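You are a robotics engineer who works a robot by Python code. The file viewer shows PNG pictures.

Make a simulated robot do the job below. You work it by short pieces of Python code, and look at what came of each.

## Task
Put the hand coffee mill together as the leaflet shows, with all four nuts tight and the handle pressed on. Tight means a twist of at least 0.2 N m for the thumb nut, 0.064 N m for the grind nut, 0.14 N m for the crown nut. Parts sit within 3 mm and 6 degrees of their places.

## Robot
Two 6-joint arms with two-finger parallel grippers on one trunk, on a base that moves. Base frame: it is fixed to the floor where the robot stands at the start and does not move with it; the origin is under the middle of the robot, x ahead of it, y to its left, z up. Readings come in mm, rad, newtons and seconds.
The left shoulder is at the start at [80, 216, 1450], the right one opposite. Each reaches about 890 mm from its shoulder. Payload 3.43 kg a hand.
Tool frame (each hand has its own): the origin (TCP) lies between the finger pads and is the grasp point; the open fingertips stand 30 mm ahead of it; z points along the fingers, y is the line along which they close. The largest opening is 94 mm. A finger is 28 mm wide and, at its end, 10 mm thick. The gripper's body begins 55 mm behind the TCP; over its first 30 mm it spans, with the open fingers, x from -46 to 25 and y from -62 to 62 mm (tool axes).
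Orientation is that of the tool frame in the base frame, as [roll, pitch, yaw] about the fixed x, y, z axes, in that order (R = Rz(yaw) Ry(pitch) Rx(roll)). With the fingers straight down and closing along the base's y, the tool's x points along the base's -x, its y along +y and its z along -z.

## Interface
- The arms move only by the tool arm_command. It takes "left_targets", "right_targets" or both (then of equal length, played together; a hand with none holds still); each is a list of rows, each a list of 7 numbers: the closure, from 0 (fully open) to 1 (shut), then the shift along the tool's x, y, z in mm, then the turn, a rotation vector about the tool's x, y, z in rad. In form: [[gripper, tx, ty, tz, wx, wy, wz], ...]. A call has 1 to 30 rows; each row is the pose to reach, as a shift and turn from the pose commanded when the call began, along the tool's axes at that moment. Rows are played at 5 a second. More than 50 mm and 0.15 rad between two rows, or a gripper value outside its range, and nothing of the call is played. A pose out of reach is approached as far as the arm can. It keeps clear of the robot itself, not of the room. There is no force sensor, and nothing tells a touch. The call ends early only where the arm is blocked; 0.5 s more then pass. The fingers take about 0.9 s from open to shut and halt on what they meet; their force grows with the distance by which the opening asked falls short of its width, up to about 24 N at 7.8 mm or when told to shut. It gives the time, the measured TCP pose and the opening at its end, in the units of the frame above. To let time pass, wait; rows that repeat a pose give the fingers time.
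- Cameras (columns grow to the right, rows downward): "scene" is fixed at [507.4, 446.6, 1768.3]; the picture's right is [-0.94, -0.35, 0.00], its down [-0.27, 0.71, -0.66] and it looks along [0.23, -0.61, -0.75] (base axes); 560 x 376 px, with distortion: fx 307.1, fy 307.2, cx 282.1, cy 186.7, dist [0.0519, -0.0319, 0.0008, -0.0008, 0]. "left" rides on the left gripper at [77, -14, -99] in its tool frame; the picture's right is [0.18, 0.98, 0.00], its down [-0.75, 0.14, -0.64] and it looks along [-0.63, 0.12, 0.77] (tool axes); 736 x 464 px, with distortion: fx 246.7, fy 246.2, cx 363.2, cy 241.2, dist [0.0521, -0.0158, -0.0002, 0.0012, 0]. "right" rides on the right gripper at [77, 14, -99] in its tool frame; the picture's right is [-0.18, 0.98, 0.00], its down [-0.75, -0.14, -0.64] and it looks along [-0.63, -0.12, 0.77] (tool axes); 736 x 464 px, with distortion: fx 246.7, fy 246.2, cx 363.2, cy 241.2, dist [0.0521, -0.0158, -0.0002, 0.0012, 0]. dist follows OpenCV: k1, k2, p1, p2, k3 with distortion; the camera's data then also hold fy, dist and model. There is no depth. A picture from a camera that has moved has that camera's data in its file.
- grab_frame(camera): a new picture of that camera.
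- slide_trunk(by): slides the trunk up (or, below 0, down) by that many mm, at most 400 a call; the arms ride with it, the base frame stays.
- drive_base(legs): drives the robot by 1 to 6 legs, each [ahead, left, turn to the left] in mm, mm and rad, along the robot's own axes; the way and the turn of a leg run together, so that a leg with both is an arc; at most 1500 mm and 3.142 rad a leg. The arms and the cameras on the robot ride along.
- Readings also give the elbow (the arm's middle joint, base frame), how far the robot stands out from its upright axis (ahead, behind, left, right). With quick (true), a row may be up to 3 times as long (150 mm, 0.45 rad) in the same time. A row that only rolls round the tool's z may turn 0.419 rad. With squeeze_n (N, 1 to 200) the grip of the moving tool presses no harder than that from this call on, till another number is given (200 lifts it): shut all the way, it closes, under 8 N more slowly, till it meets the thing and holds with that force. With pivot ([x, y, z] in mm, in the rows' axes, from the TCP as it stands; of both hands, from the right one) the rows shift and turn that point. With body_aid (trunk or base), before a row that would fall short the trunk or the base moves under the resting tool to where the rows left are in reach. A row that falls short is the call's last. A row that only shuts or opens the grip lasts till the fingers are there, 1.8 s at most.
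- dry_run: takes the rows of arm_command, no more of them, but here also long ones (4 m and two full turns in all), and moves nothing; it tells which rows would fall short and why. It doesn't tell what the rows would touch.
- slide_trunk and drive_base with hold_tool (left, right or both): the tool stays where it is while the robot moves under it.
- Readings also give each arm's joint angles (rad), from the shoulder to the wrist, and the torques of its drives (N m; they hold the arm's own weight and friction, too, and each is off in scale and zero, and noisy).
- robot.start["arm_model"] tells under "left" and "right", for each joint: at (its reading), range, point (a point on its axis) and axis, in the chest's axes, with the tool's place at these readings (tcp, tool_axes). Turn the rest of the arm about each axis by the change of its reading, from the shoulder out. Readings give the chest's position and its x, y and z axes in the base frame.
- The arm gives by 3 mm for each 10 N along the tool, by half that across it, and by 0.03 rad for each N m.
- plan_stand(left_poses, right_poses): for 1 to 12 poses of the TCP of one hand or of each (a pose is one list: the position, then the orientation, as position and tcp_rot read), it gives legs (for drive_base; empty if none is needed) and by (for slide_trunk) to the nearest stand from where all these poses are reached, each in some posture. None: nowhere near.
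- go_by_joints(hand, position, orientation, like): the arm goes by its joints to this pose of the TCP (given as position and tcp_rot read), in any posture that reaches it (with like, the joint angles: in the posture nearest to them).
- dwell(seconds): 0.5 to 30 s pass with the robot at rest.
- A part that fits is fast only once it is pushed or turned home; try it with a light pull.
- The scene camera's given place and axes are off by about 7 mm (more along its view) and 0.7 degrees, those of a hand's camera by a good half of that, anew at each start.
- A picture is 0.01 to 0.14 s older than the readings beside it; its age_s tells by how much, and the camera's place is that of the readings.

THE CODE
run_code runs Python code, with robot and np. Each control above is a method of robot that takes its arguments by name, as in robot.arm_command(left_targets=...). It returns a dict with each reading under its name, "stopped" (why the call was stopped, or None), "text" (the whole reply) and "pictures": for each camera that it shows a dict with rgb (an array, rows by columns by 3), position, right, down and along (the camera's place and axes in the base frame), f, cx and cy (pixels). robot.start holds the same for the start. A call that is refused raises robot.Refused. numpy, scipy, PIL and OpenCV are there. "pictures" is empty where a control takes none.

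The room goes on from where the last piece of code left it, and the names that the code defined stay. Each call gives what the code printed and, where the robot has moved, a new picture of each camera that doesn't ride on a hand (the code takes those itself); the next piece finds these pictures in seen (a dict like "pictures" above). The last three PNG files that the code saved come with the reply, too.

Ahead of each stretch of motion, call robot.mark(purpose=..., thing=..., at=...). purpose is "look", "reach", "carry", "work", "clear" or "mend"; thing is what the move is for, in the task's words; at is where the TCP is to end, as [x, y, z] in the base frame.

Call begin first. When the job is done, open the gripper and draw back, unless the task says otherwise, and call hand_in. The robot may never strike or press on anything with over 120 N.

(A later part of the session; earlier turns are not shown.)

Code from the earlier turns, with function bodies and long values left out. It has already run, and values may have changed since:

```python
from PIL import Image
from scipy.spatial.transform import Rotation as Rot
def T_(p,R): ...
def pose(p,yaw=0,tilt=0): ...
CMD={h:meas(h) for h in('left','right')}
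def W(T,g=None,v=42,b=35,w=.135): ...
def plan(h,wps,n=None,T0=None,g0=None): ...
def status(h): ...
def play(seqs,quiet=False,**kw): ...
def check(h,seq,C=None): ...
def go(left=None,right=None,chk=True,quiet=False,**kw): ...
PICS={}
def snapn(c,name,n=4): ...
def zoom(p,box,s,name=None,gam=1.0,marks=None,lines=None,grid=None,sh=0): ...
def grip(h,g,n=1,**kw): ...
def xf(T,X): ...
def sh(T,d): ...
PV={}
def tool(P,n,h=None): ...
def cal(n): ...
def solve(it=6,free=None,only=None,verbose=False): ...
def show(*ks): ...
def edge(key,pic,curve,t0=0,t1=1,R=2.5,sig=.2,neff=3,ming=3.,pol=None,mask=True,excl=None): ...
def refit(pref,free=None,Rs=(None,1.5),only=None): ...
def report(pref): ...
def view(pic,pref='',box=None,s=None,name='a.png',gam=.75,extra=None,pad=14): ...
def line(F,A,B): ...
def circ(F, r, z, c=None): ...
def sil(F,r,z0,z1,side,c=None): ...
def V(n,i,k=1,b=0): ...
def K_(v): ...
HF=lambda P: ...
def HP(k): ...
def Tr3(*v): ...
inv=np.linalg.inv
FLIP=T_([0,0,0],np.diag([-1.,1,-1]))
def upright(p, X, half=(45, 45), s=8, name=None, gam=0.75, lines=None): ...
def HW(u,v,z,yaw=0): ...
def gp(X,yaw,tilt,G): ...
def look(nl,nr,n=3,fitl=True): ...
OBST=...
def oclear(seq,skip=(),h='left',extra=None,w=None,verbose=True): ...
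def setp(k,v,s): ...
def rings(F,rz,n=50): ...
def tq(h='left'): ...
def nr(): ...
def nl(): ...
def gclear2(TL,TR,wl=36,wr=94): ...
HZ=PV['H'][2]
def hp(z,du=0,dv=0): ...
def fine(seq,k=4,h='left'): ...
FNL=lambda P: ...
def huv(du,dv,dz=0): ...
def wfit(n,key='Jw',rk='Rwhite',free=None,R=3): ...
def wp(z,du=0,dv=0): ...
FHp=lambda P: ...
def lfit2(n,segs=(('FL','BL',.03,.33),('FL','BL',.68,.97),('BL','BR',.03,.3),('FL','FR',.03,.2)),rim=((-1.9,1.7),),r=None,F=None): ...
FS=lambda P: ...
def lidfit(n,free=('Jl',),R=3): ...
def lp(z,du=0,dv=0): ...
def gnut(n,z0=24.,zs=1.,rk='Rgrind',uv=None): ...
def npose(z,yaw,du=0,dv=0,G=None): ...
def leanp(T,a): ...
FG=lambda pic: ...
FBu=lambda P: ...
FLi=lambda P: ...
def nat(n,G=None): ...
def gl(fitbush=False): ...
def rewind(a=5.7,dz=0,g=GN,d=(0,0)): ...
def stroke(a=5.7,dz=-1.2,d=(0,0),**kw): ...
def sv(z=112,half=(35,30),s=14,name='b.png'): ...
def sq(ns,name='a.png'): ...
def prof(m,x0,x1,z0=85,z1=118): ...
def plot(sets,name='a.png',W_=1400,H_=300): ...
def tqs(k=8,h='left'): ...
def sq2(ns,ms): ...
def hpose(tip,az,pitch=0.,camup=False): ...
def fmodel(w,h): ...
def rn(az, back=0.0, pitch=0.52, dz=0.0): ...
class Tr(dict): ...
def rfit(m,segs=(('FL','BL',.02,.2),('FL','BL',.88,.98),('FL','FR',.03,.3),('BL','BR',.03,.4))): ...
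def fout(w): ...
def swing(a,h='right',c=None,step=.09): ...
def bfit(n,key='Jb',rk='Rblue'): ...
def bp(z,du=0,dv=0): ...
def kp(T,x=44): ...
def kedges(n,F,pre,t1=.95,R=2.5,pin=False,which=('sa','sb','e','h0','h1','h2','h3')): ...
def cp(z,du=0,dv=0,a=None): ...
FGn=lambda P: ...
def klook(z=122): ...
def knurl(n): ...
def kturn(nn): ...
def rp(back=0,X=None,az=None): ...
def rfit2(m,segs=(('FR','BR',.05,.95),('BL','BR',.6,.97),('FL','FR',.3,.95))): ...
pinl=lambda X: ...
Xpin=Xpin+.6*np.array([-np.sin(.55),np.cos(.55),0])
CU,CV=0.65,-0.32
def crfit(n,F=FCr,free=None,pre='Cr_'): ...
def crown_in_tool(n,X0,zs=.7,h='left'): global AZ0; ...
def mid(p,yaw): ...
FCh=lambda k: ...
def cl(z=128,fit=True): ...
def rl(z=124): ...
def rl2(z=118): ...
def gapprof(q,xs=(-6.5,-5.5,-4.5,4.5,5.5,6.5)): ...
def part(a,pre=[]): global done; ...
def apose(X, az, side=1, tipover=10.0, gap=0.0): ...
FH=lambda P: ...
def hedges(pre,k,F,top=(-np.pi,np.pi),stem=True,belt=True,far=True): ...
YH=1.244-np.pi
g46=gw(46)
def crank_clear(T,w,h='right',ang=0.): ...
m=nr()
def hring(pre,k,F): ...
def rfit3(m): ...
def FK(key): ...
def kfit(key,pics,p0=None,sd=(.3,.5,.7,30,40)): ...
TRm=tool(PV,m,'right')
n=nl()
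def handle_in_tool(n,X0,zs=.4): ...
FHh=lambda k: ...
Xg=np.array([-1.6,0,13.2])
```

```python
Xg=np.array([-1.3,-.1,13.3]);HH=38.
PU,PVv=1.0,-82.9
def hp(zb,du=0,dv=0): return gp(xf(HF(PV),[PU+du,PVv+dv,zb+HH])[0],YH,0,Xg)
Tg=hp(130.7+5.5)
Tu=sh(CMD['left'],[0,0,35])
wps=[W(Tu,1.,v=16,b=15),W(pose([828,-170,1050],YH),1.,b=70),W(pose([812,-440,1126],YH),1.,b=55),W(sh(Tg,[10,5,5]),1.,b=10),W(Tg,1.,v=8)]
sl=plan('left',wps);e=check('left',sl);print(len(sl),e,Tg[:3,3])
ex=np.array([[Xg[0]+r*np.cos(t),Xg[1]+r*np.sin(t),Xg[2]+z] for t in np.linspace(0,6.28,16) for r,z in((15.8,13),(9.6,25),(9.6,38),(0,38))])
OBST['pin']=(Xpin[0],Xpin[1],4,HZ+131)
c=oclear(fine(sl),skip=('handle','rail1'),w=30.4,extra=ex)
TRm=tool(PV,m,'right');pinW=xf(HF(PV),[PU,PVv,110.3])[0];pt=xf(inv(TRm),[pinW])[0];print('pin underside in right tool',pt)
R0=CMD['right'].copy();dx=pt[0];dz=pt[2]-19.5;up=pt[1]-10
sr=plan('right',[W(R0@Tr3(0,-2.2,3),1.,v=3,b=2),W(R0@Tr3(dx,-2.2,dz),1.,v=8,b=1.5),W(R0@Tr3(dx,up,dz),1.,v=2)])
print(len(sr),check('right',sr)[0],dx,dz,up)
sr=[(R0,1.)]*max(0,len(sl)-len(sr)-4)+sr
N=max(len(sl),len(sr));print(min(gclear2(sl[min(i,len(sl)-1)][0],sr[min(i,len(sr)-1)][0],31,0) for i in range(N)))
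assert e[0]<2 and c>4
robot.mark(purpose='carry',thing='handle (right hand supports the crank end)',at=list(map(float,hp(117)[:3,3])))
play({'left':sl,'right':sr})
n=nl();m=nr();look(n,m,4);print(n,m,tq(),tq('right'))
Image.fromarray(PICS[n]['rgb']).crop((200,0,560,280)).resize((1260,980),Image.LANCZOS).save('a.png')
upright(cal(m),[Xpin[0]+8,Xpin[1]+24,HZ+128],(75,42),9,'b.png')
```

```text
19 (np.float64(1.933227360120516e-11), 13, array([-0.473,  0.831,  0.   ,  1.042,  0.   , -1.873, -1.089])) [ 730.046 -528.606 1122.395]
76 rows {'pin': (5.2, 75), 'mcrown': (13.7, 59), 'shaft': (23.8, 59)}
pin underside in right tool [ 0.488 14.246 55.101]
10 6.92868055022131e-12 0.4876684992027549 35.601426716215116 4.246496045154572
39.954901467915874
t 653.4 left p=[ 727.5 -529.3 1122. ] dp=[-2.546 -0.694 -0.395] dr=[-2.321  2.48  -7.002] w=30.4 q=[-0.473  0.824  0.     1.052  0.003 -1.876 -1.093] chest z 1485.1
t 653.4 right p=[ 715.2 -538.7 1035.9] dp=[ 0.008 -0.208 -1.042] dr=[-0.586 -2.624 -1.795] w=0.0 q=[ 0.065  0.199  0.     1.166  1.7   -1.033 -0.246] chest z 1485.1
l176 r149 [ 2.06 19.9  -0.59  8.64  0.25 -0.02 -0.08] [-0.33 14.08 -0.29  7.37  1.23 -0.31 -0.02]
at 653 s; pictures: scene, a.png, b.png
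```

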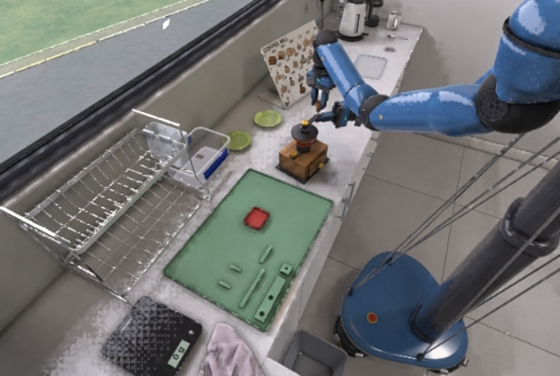

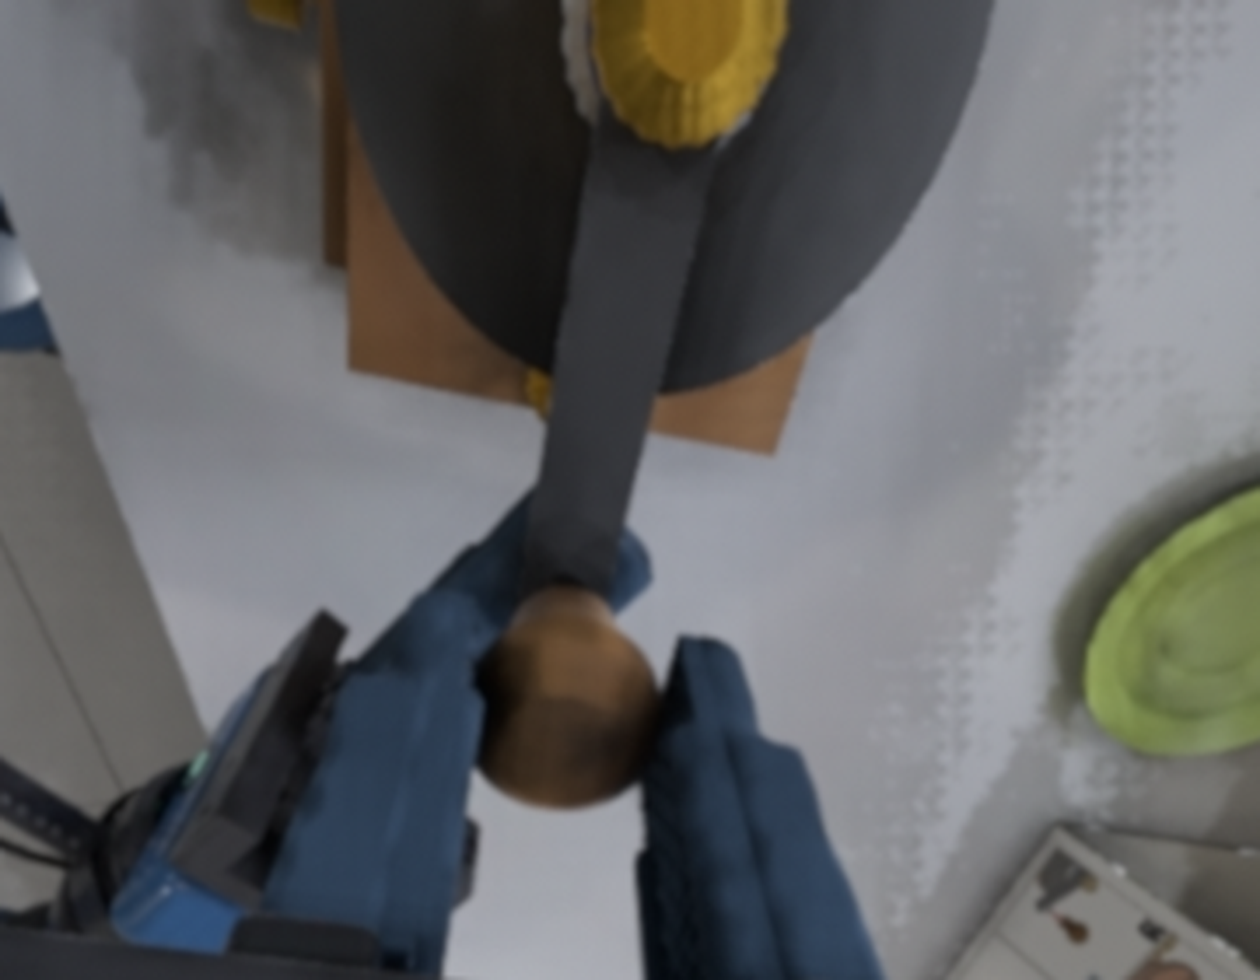

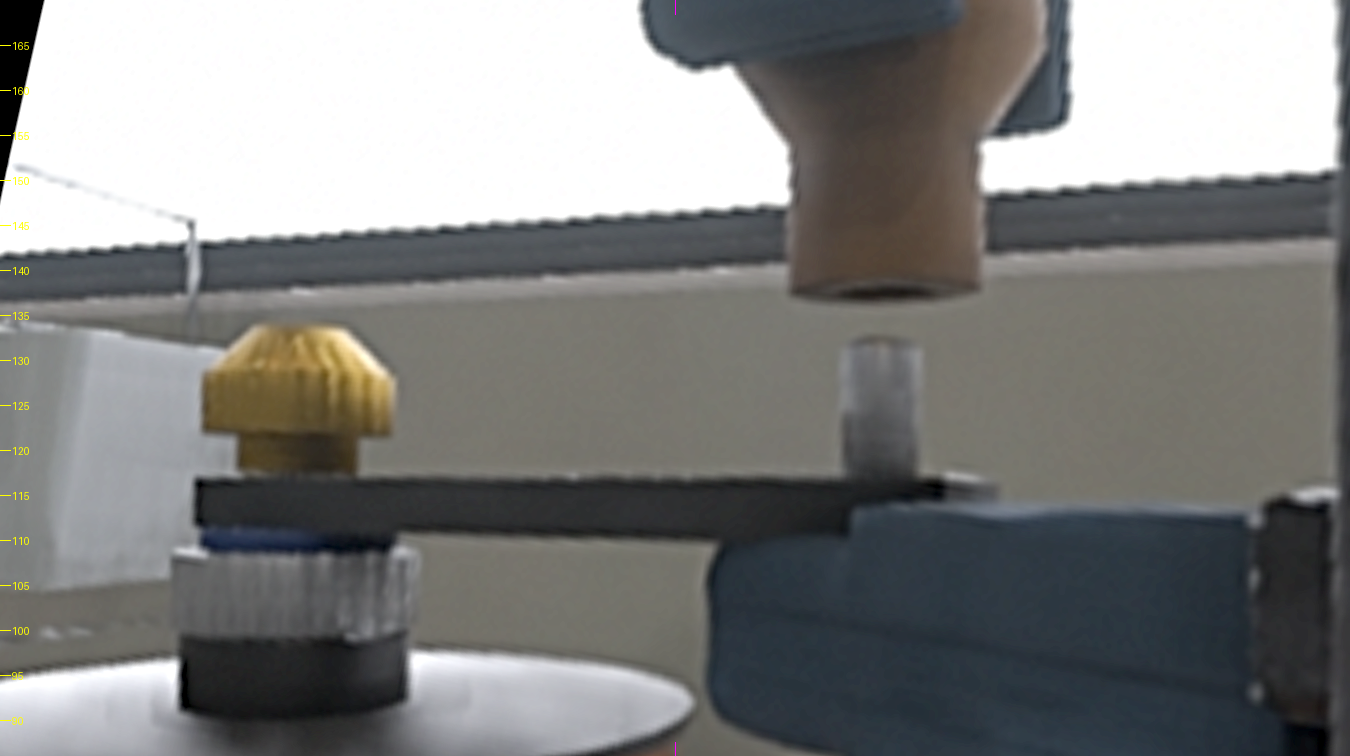

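```python
def hl(n,m,key):
    for i,(a,b,t0,t1) in enumerate((('FR','BR',.03,.3),('FR','BR',.75,.97),('FL','FR',.8,.98),('BL','BR',.85,.98))): edge(f'He_{n}_{i}',n,line(HF,HP(a),HP(b)),t0,t1,R=3.5,mask=False)
    for i,(t0,t1) in enumerate(((1.3,2.4),(-2.9,-1.3))): edge(f'He_{n}_rim{i}',n,circ(FLi,V('Qlid',0),K_(0)),t0,t1,R=3,neff=5,mask=False)
    refit('He_'+n+'_',free=['d_'+n+'l'],Rs=(None,2,1.5),only=lambda k:k.startswith('He_'+n+'_'));report('He_'+n);show('d_'+n+'l')
    kfit(key,[n],p0=[CU,CV,116.8,0,0],sd=(.6,.4,.3,30,5))
    F=FK(key)(PV);B=xf(inv(F)@tool(PV,n,'left'),[Xg+[0,0,HH]])[0];print('handle bottom in crank frame (radial, tangential +u, z)',B-[82.6,0,0])
    return F
F=hl(n,m,'Kd2')
print(handle_in_tool(n,Xg))
view(n,'Kd2_',box=(320,90,410,240),extra=rings(FHh(n),((15.8,-6),(9.6,-38)),24)+[xf(F,[[82.6+3.9*np.cos(t),3.9*np.sin(t),0] for t in np.linspace(0,6.28,16)])],name='a.png',gam=.55,s=7)
view(n,'He_'+n,box=(270,0,500,160),name='b.png',gam=.7,s=5)
```

```text
He_l176_0:23 -0.07/0.08 | He_l176_1:17 -0.03/0.07 | He_l176_2:23 +0.01/0.21 | He_l176_3:15 -0.46/0.09 | He_l176_rim0:50 -0.16/0.43
d_l176l [ 0.184  0.958 -0.324 -3.676  0.635 -1.451] +- [0.22  0.222 0.317 1.157 1.12  1.052]
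Kd2_l176_s-1:48 -0.08/0.52 | Kd2_l176_s1:50 -0.02/0.33
Kd2 [  1.36   -0.327 116.858 -22.047  -0.077] +- [0.204 0.4   0.29  4.461 4.904]
pin foot (housing) [[ -0.461 -82.907 116.864]] pin top [[ -0.461 -82.906 130.664]]
handle bottom in crank frame (radial, tangential +u, z) [-0.031  0.77  18.28 ]
Nt_l176_o:27 +0.15/0.13 | Nt_l176_t:27 +0.57/0.55 | Nt_l176_f:18 -0.02/0.24
[-1.252 -0.179 13.603]
at 653 s; pictures: a.png, b.png
```

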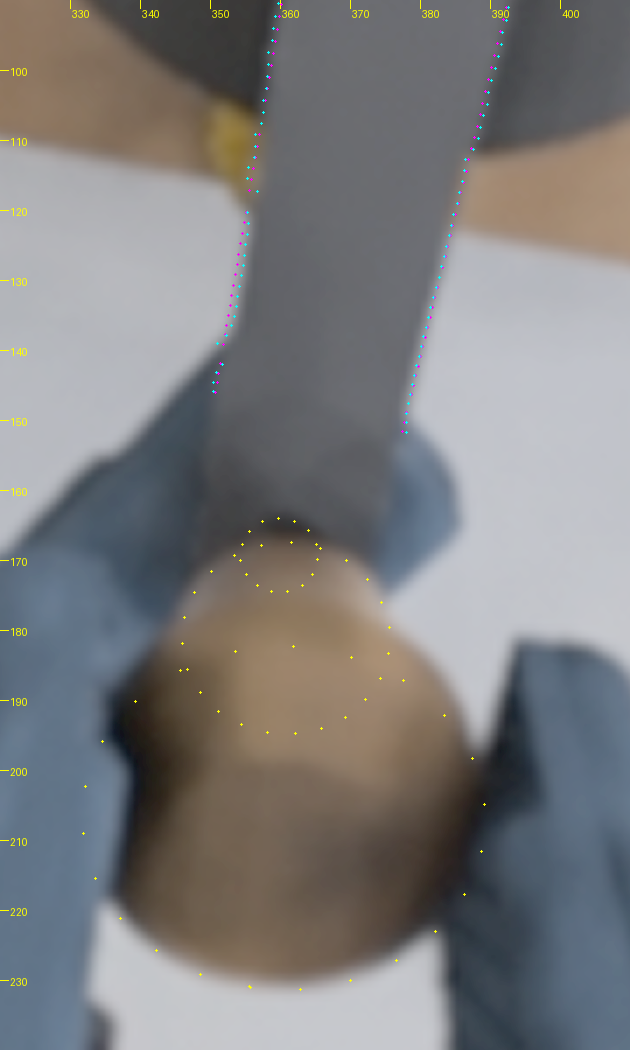

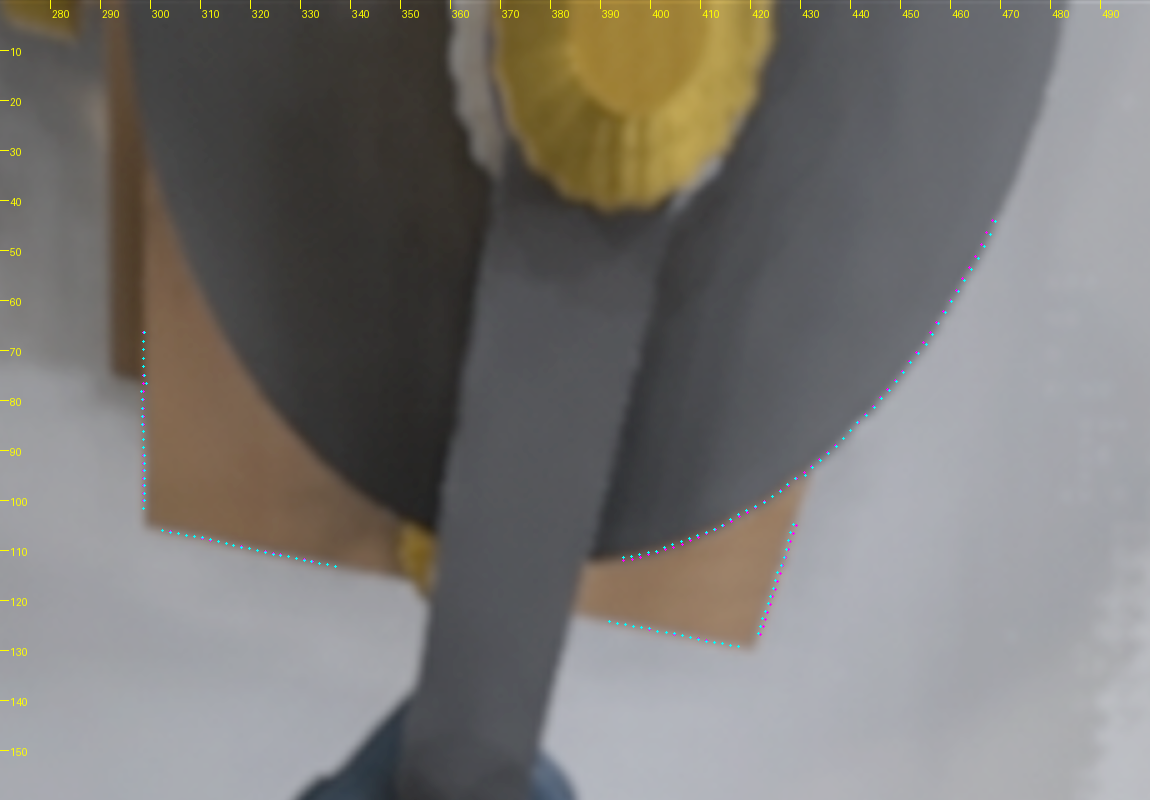

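```python
def hlook(key):
    n=nl();m=nr();look(n,m,4);print(n,m,tq(),tq('right'));F=hl(n,m,key)
    view(n,key+'_',box=(320,110,410,240),extra=rings(FHh(n),((15.8,-6),(9.6,-38)),24)+[xf(F,[[82.6+3.9*np.cos(t),3.9*np.sin(t),0] for t in np.linspace(0,6.28,16)])],name='a.png',gam=.55,s=7)
    upright(cal(m),[Xpin[0],Xpin[1],HZ+128],(25,22),20,'b.png');return n,m
go(left=[W(sh(CMD['left'],huv(-1.3,.1,-3.)),1.,v=2)])
n,m=hlook('Kd3')
```

```text
t 654.1 left p=[ 726.8 -528.8 1119.2] dp=[-2.047 -0.706 -0.195] dr=[-2.321  2.48  -7.002] w=30.4 q=[-0.475  0.819  0.     1.054  0.003 -1.873 -1.093] chest z 1485.1
l177 r150 [ 1.61 20.02 -0.34  8.61  0.19  0.14 -0.04] [-0.3  14.01 -0.32  7.39  1.18 -0.3  -0.03]
He_l177_0:23 -0.08/0.10 | He_l177_1:17 +0.02/0.07 | He_l177_2:23 +0.01/0.24 | He_l177_3:15 -0.41/0.14 | He_l177_rim0:50 -0.24/0.52
d_l177l [ 0.212  0.575 -0.424 -3.093  0.834 -1.43 ] +- [0.221 0.222 0.317 1.166 1.125 1.055]
Kd3_l177_s-1:49 -0.21/0.53 | Kd3_l177_s1:50 +0.02/0.36
Kd3 [  1.22   -0.325 116.865 -19.983  -0.135] +- [0.209 0.4   0.29  4.498 4.897]
pin foot (housing) [[ -0.43  -82.909 116.876]] pin top [[ -0.43  -82.907 130.676]]
handle bottom in crank frame (radial, tangential +u, z) [-0.113 -0.445 15.655]
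at 654 s; pictures: scene, a.png, b.png
```

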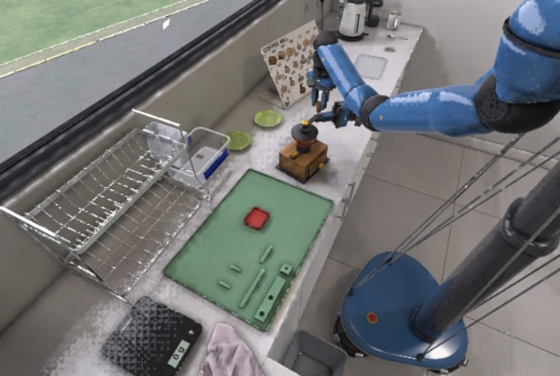

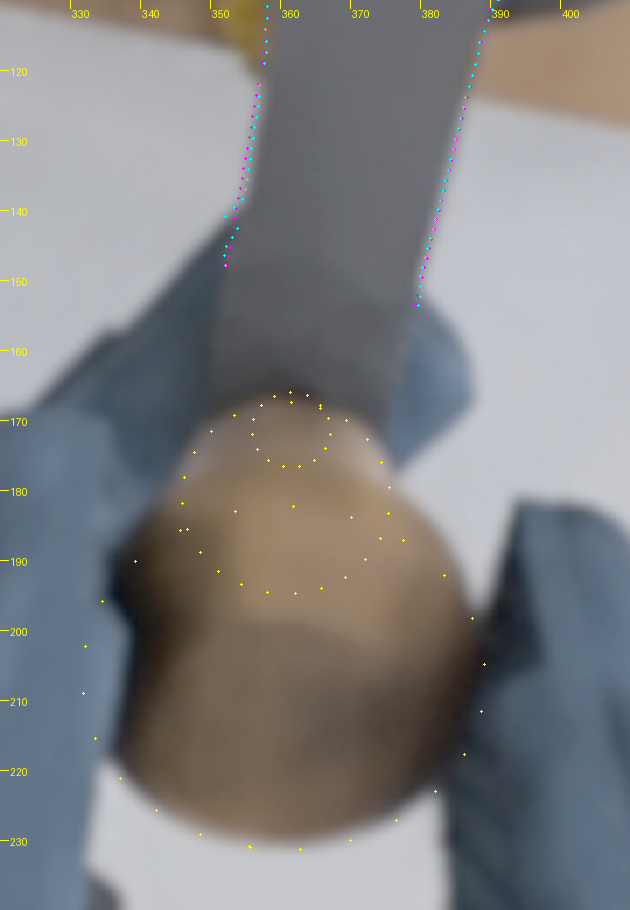

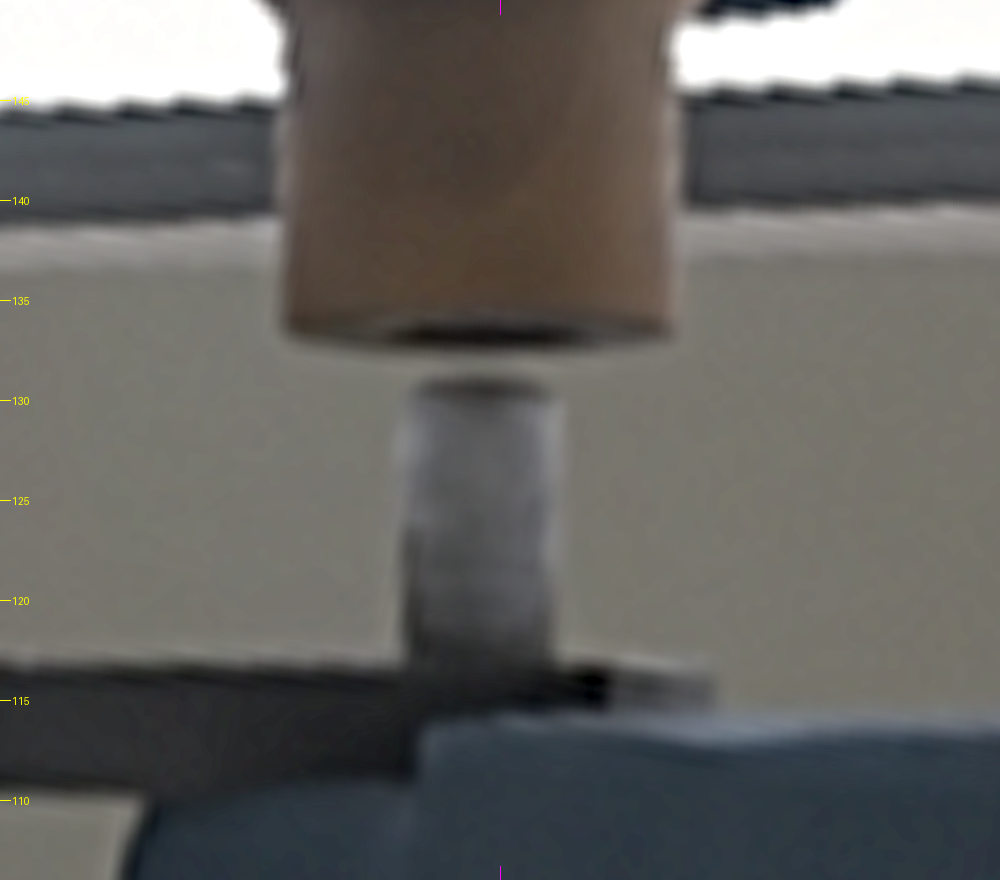

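```python
go(left=[W(sh(CMD['left'],huv(.25,0,-8.)),1.,v=2)])
n,m=hlook('Kd4');print(status('right'))
```

```text
t 655.3 left p=[ 728.3 -527.4 1114.1] dp=[-0.784  0.774  2.705] dr=[-6.429  2.831 -7.002] w=30.4 q=[-0.471  0.813  0.     1.047  0.007 -1.857 -1.096] chest z 1485.1
l178 r151 [ 2.52 16.66 -0.6   7.11 -0.1   0.01 -0.05] [ 0.04 17.14 -0.34  9.3   2.03 -0.47 -0.03]
He_l178_0:24 -0.10/0.09 | He_l178_1:17 -0.04/0.11 | He_l178_2:23 +0.06/0.28 | He_l178_3:15 -0.31/0.05 | He_l178_rim0:50 -0.30/0.57
d_l178l [ 0.053  0.526 -0.496 -2.953  0.858 -1.052] +- [0.207 0.223 0.305 1.175 1.093 1.059]
Kd4_l178_s-1:47 -0.08/0.57 | Kd4_l178_s1:50 -0.01/0.31
Kd4 [  1.159  -0.326 116.858 -26.829  -0.111] +- [0.197 0.4   0.289 4.306 4.889]
pin foot (housing) [[ -1.057 -82.896 116.867]] pin top [[ -1.057 -82.895 130.667]]
handle bottom in crank frame (radial, tangential +u, z) [-0.852  0.784 10.474]
right p=[ 714.7 -539.7 1034.6] dp=[-0.492 -1.208 -2.342] dr=[-0.933 -0.414 -1.796] w=0.0 q=[ 0.065  0.199  0.     1.162  1.7   -1.031 -0.246]
at 655 s; pictures: scene, a.png, b.png
```

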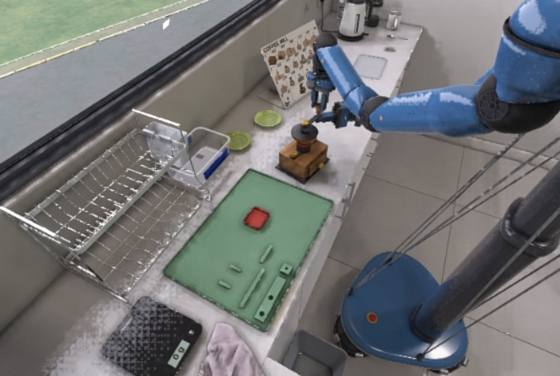

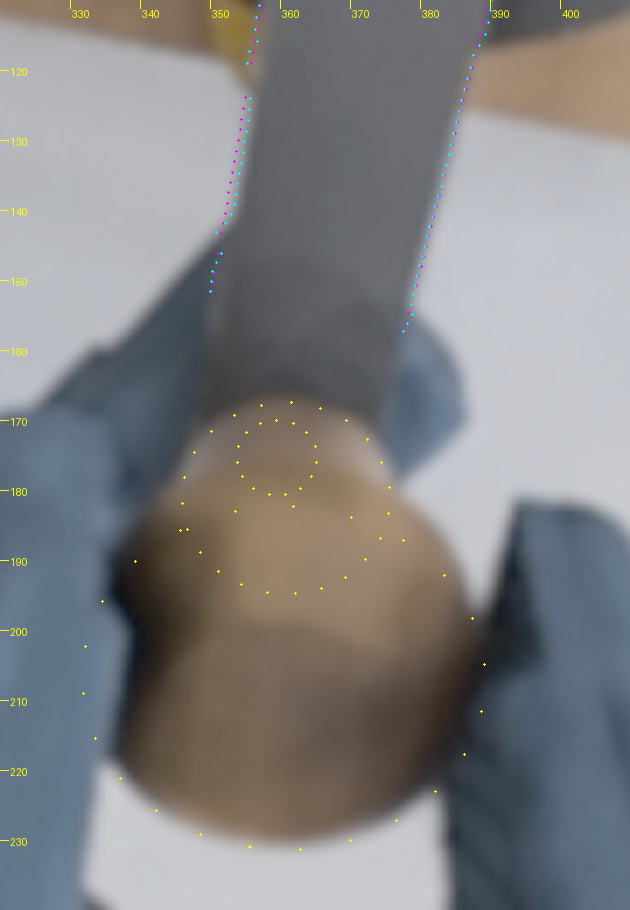

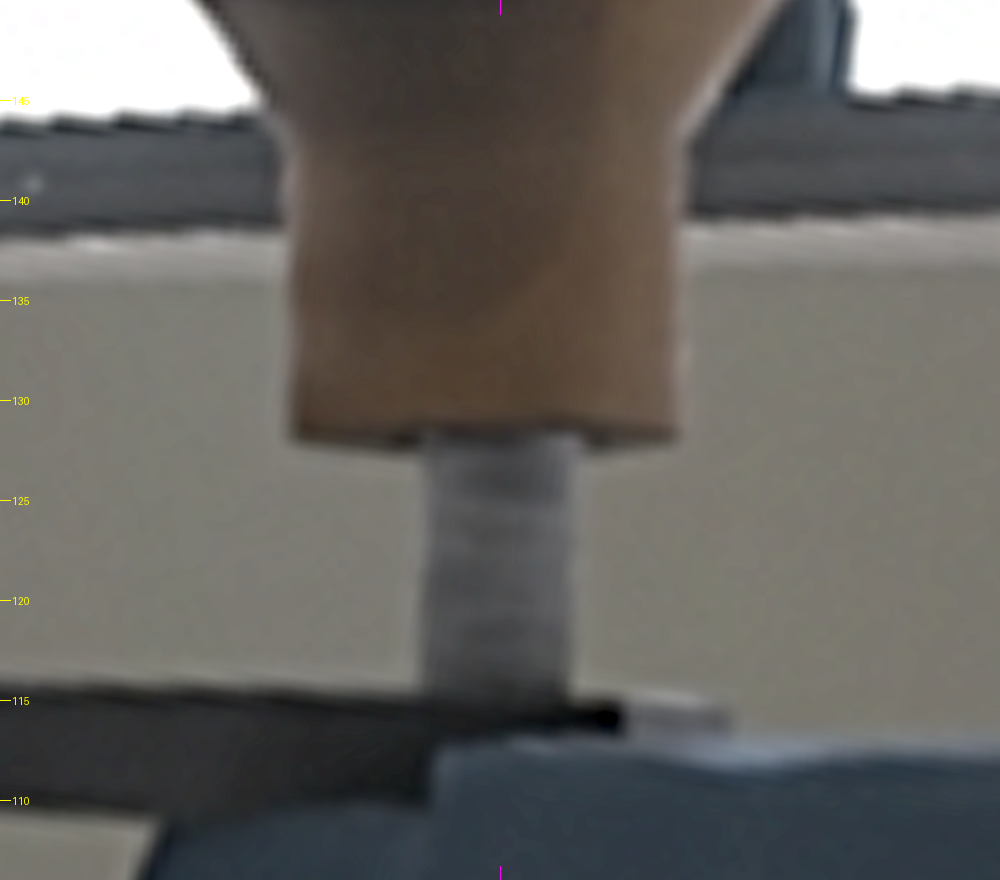

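```python
go(left=[W(sh(CMD['left'],huv(-.8,-1.0,1.2)),1.,v=1.2)])
n,m=hlook('Kd5');print(status('right'))
```

```text
t 656.2 left p=[ 727.1 -528.5 1111.1] dp=[-0.905  0.365 -1.495] dr=[-3.267  2.804 -7.003] w=30.4 q=[-0.473  0.812  0.     1.047  0.003 -1.857 -1.093] chest z 1485.1
l179 r152 [ 1.56 20.21 -0.45  7.73  0.17 -0.05 -0.16] [-0.07 14.05 -0.24  7.39  1.39 -0.19 -0.05]
He_l179_0:24 -0.01/0.06 | He_l179_1:17 -0.08/0.07 | He_l179_2:23 +0.18/0.27 | He_l179_3:15 -0.44/0.05 | He_l179_rim0:49 -0.05/0.45
d_l179l [ 0.211  0.957 -0.825 -3.     1.326 -1.927] +- [0.207 0.215 0.309 1.165 1.098 1.045]
Kd5_l179_s-1:48 -0.19/0.70 | Kd5_l179_s1:48 -0.05/0.27
Kd5 [  0.413  -0.317 116.84  -25.883   0.117] +- [0.208 0.4   0.289 4.555 4.898]
pin foot (housing) [[ -1.725 -82.89  116.831]] pin top [[ -1.725 -82.891 130.631]]
handle bottom in crank frame (radial, tangential +u, z) [-0.474  0.123  8.36 ]
right p=[ 714.5 -538.7 1035.6] dp=[-0.692 -0.208 -1.342] dr=[-1.292 -6.807 -2.784] w=0.0 q=[ 0.066  0.195  0.     1.171  1.698 -1.033 -0.243]
at 656 s; pictures: scene, a.png, b.png
```

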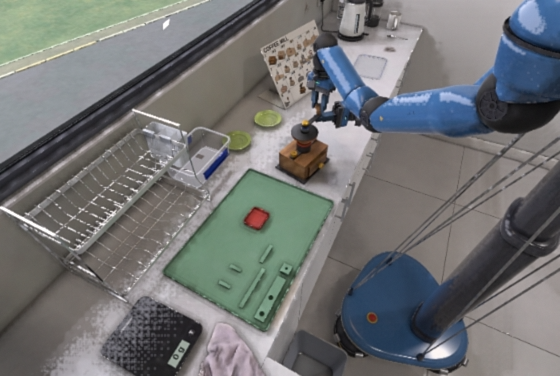

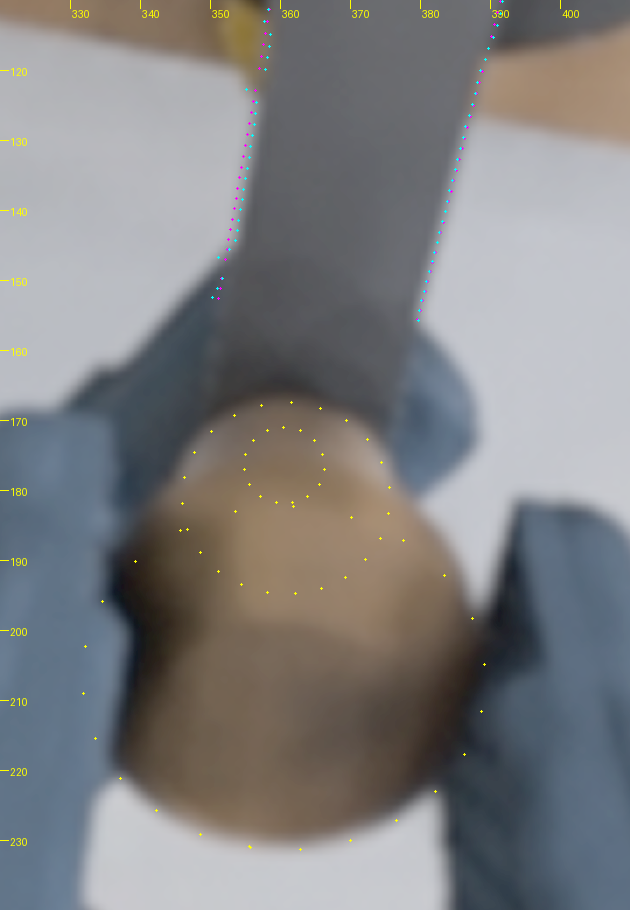

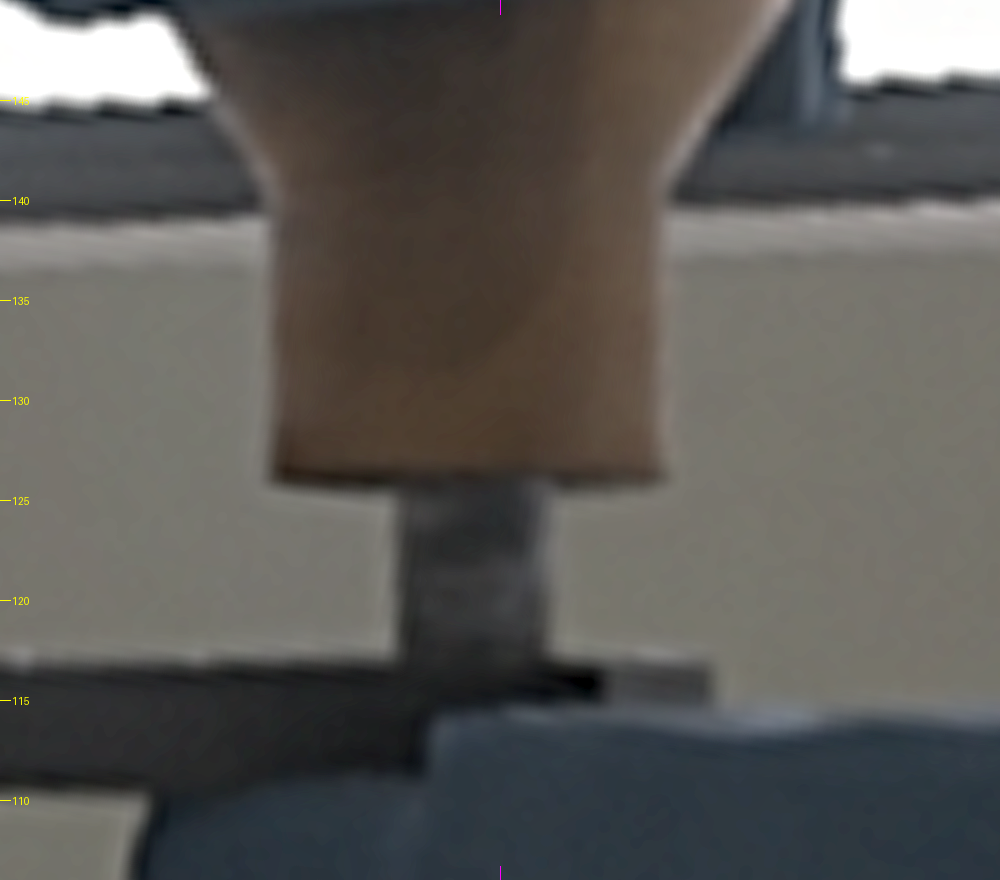

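```python
robot.mark(purpose='work',thing='handle (press onto the crank pin)',at=list(map(float,CMD['left'][:3,3]+[0,0,-10])))
go(left=[W(sh(CMD['left'],huv(0,-.2,-9.5)),1.,v=2.2)],right=[W(sh(CMD['right'],[0,0,.8]),1.)])
n,m=hlook('Kd6')
```

```text
t 657.7 left p=[ 727.5 -527.7 1102. ] dp=[-0.441  1.354 -1.095] dr=[-1.051  3.101 -7.003] w=30.4 q=[-0.475  0.812  0.     1.016  0.003 -1.829 -1.093] chest z 1485.1
t 657.7 right p=[ 713.4 -539.6 1035.4] dp=[-1.792 -1.108 -2.342] dr=[-0.59  -2.623 -4.795] w=0.0 q=[ 0.065  0.195  0.     1.168  1.698 -1.031 -0.243] chest z 1485.1
l180 r153 [ 1.38 18.97 -0.26  8.78  0.17  0.42 -0.08] [-0.83 14.91 -0.25  7.76  1.48 -0.68 -0.06]
He_l180_0:24 -0.01/0.06 | He_l180_1:18 -0.09/0.08 | He_l180_2:24 +0.13/0.22 | He_l180_3:15 -0.47/0.05 | He_l180_rim0:50 -0.01/0.51
d_l180l [-0.225  0.828 -0.894 -2.922  0.62  -1.782] +- [0.205 0.203 0.29  1.16  1.126 1.031]
Kd6_l180_s-1:48 -0.18/0.73 | Kd6_l180_s1:50 +0.03/0.26
Kd6 [  0.398  -0.318 116.863 -23.681  -0.22 ] +- [0.195 0.4   0.287 4.252 4.875]
pin foot (housing) [[ -1.558 -82.894 116.881]] pin top [[ -1.558 -82.891 130.681]]
handle bottom in crank frame (radial, tangential +u, z) [ 0.045  0.939 -0.757]
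at 658 s; pictures: scene, a.png, b.png
```

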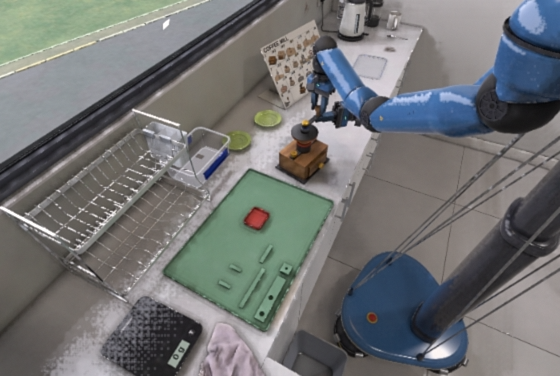

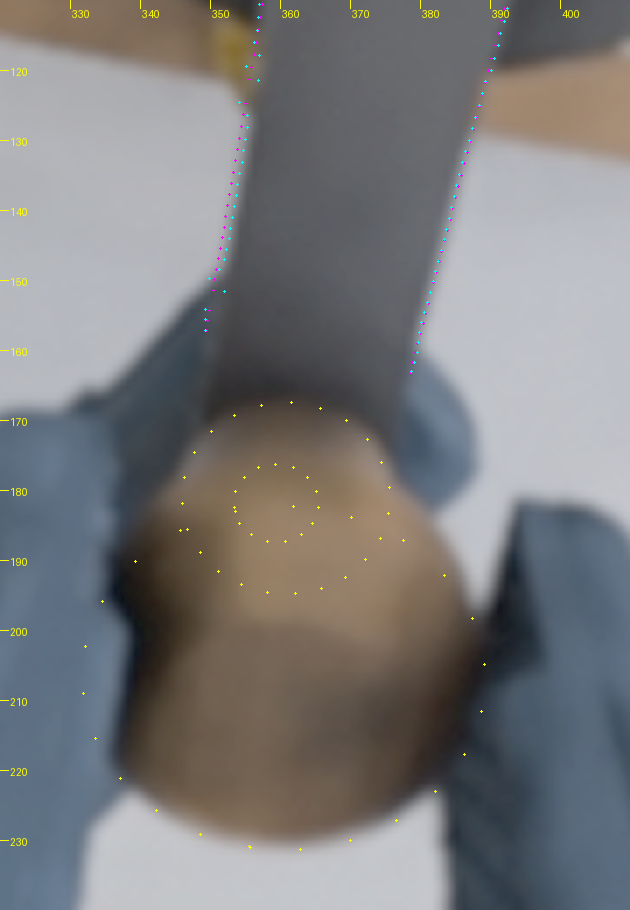

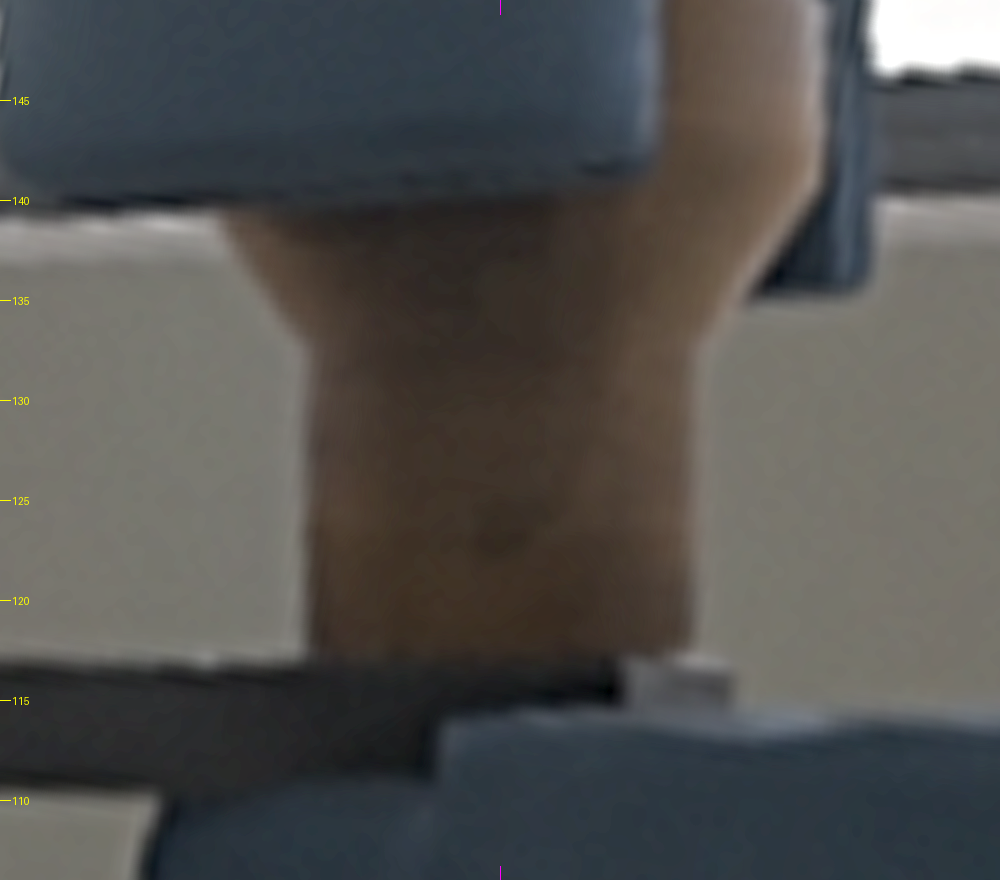

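```python
LP0=CMD['left'].copy();RP0=CMD['right'].copy()
go(left=[W(sh(LP0,huv(-.4,0,-8)),1.,v=2.)],right=[W(sh(RP0,[0,0,4.2]),1.)])
n=nl();m=nr();look(n,m,4);print(n,m,tq(),tq('right'))
zoom(PICS[n],(310,110,420,240),7,'a.png',.6)
upright(cal(m),[Xpin[0],Xpin[1],HZ+128],(25,22),20,'b.png')
upright(cal(m),[Xpin[0]+8,Xpin[1]+24,HZ+118],(75,42),9,'c.png')
```

```text
t 659.1 left p=[ 727.2 -529.8 1102.1] dp=[-0.362 -0.874  7.005] dr=[-3.237  5.968 -8.011] w=30.4 q=[-0.475  0.812  0.     1.014  0.007 -1.827 -1.094] chest z 1485.1
t 659.1 right p=[ 714.6 -539.5 1037.2] dp=[-0.592 -1.008 -4.742] dr=[-3.695  8.663 -5.787] w=0.0 q=[ 0.066  0.192  0.     1.183  1.681 -1.028 -0.222] chest z 1485.1
l181 r154 [ 2.67 12.74 -0.21  4.14 -0.27  1.4  -0.07] [-0.87 20.38 -0.29 13.19  3.77 -1.82 -0.03]
at 659 s; pictures: scene, a.png, b.png, c.png
```

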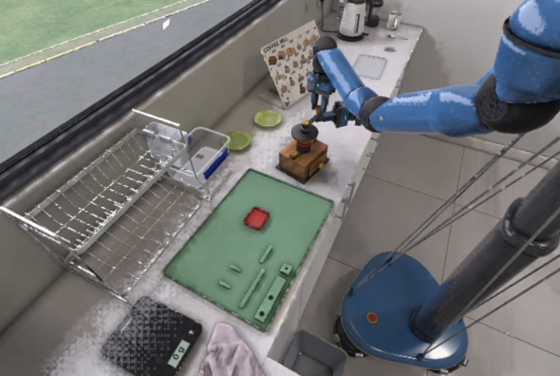

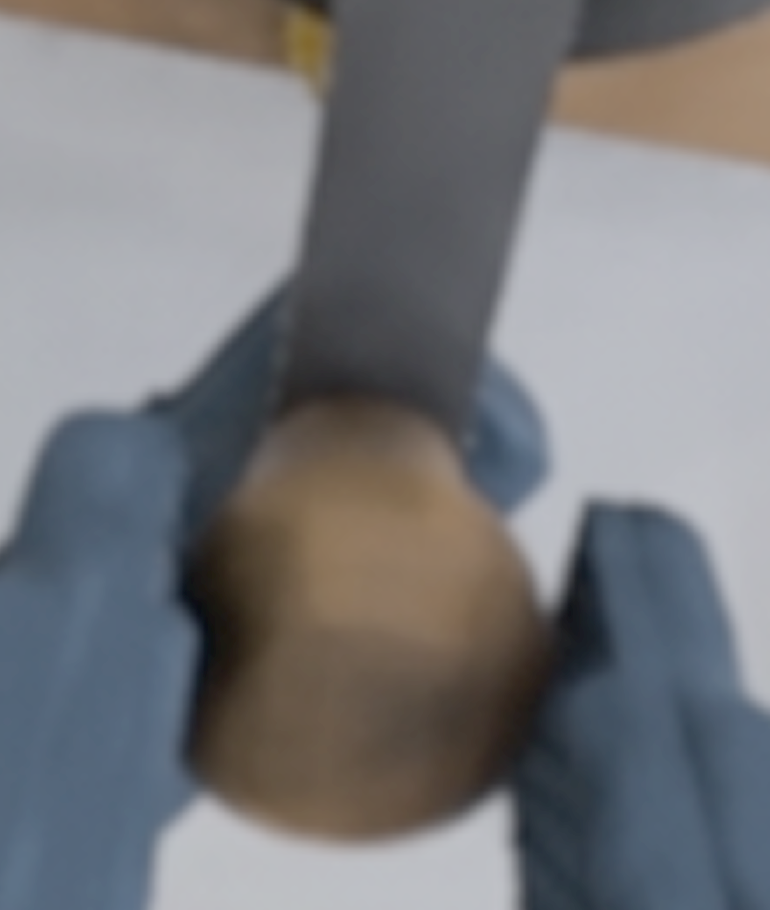

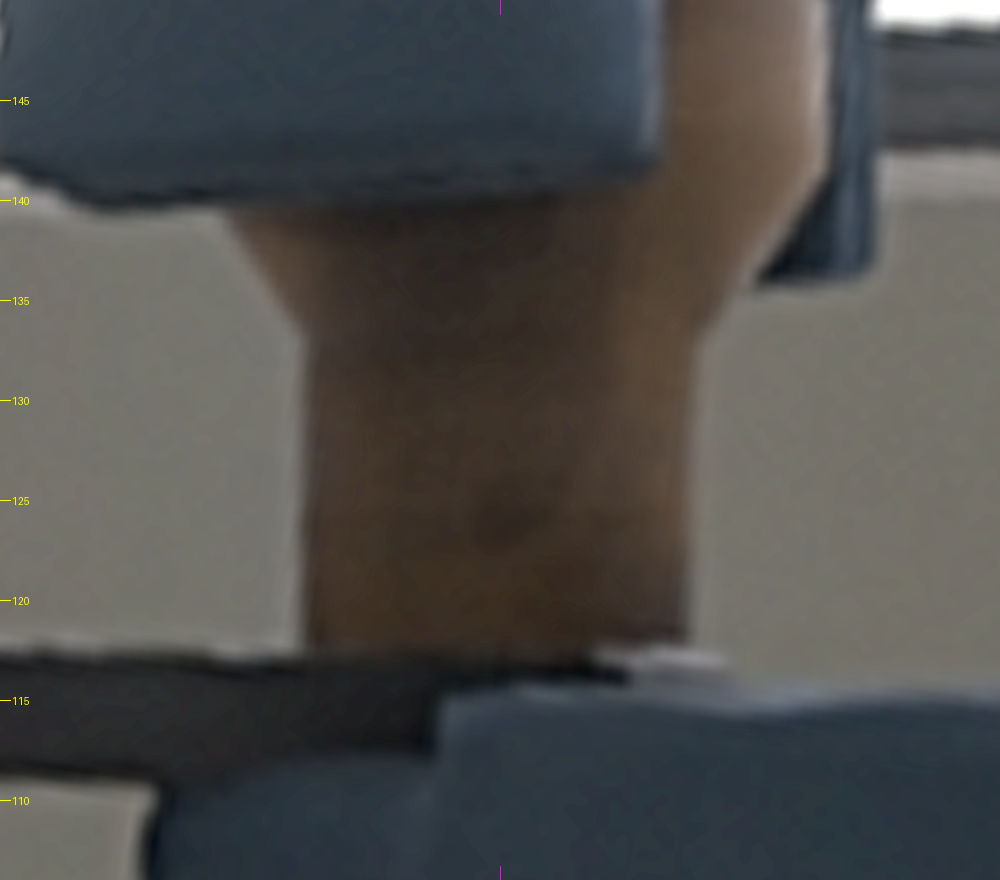

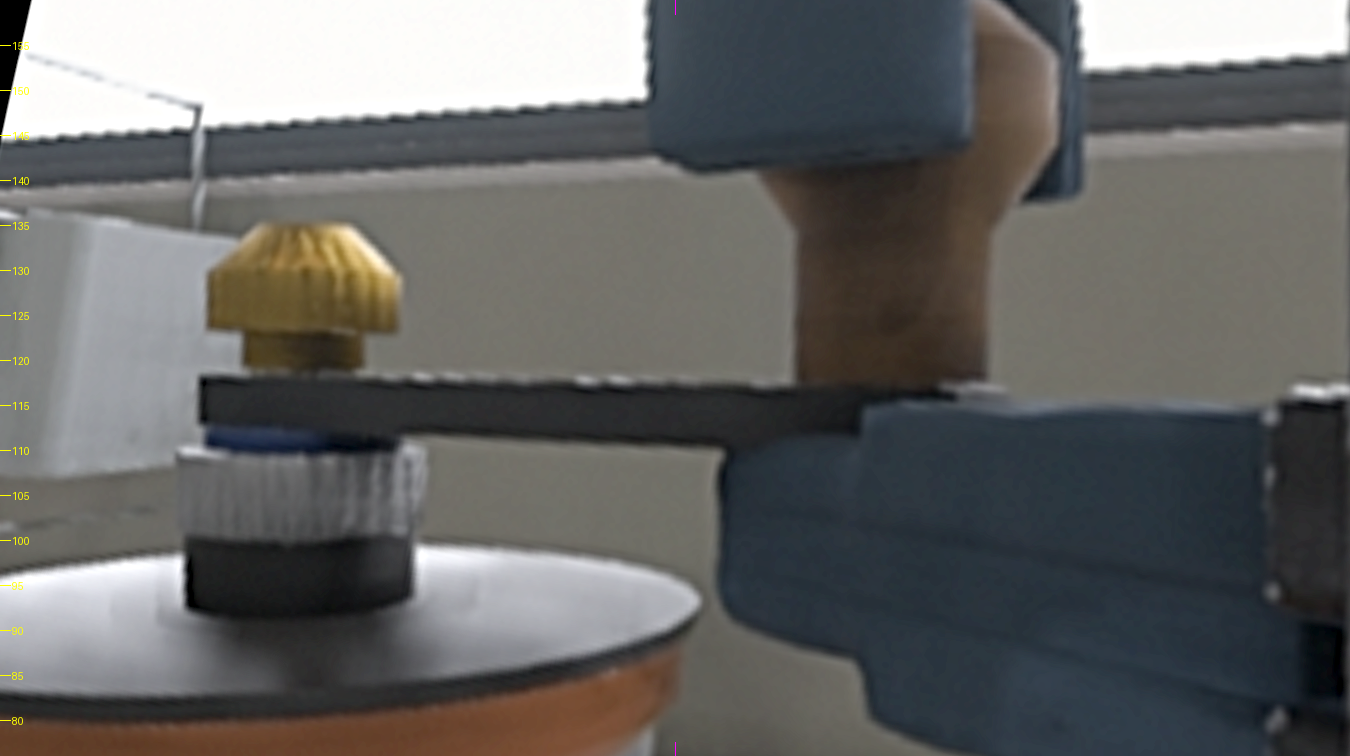

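```python
go(left=[W(sh(LP0,huv(-.4,0,-15)),1.,v=2.5)],right=[W(sh(RP0,[0,0,8.6]),1.)])
n=nl();m=nr();look(n,m,4);print(n,m,tq(),tq('right'))
zoom(PICS[n],(310,110,420,240),7,'a.png',.6)
upright(cal(m),[Xpin[0]+8,Xpin[1]+24,HZ+118],(75,42),9,'c.png')
```

```text
t 660.2 left p=[ 727.7 -530.5 1097.4] dp=[ 0.138 -1.574  9.305] dr=[-4.212  3.13  -8.004] w=30.3 q=[-0.475  0.812  0.     1.     0.005 -1.812 -1.094] chest z 1485.1
t 660.2 right p=[ 713.7 -539.9 1038.8] dp=[-1.492 -1.408 -7.542] dr=[-7.851 17.976 -5.758] w=0.0 q=[ 0.068  0.187  0.     1.199  1.662 -1.025 -0.201] chest z 1485.1
l182 r155 [ 1.87 10.21 -0.14  3.29  0.1   1.98  0.06] [-1.81 23.73 -0.33 16.74  5.17 -2.36 -0.07]
at 660 s; pictures: scene, a.png, c.png
```

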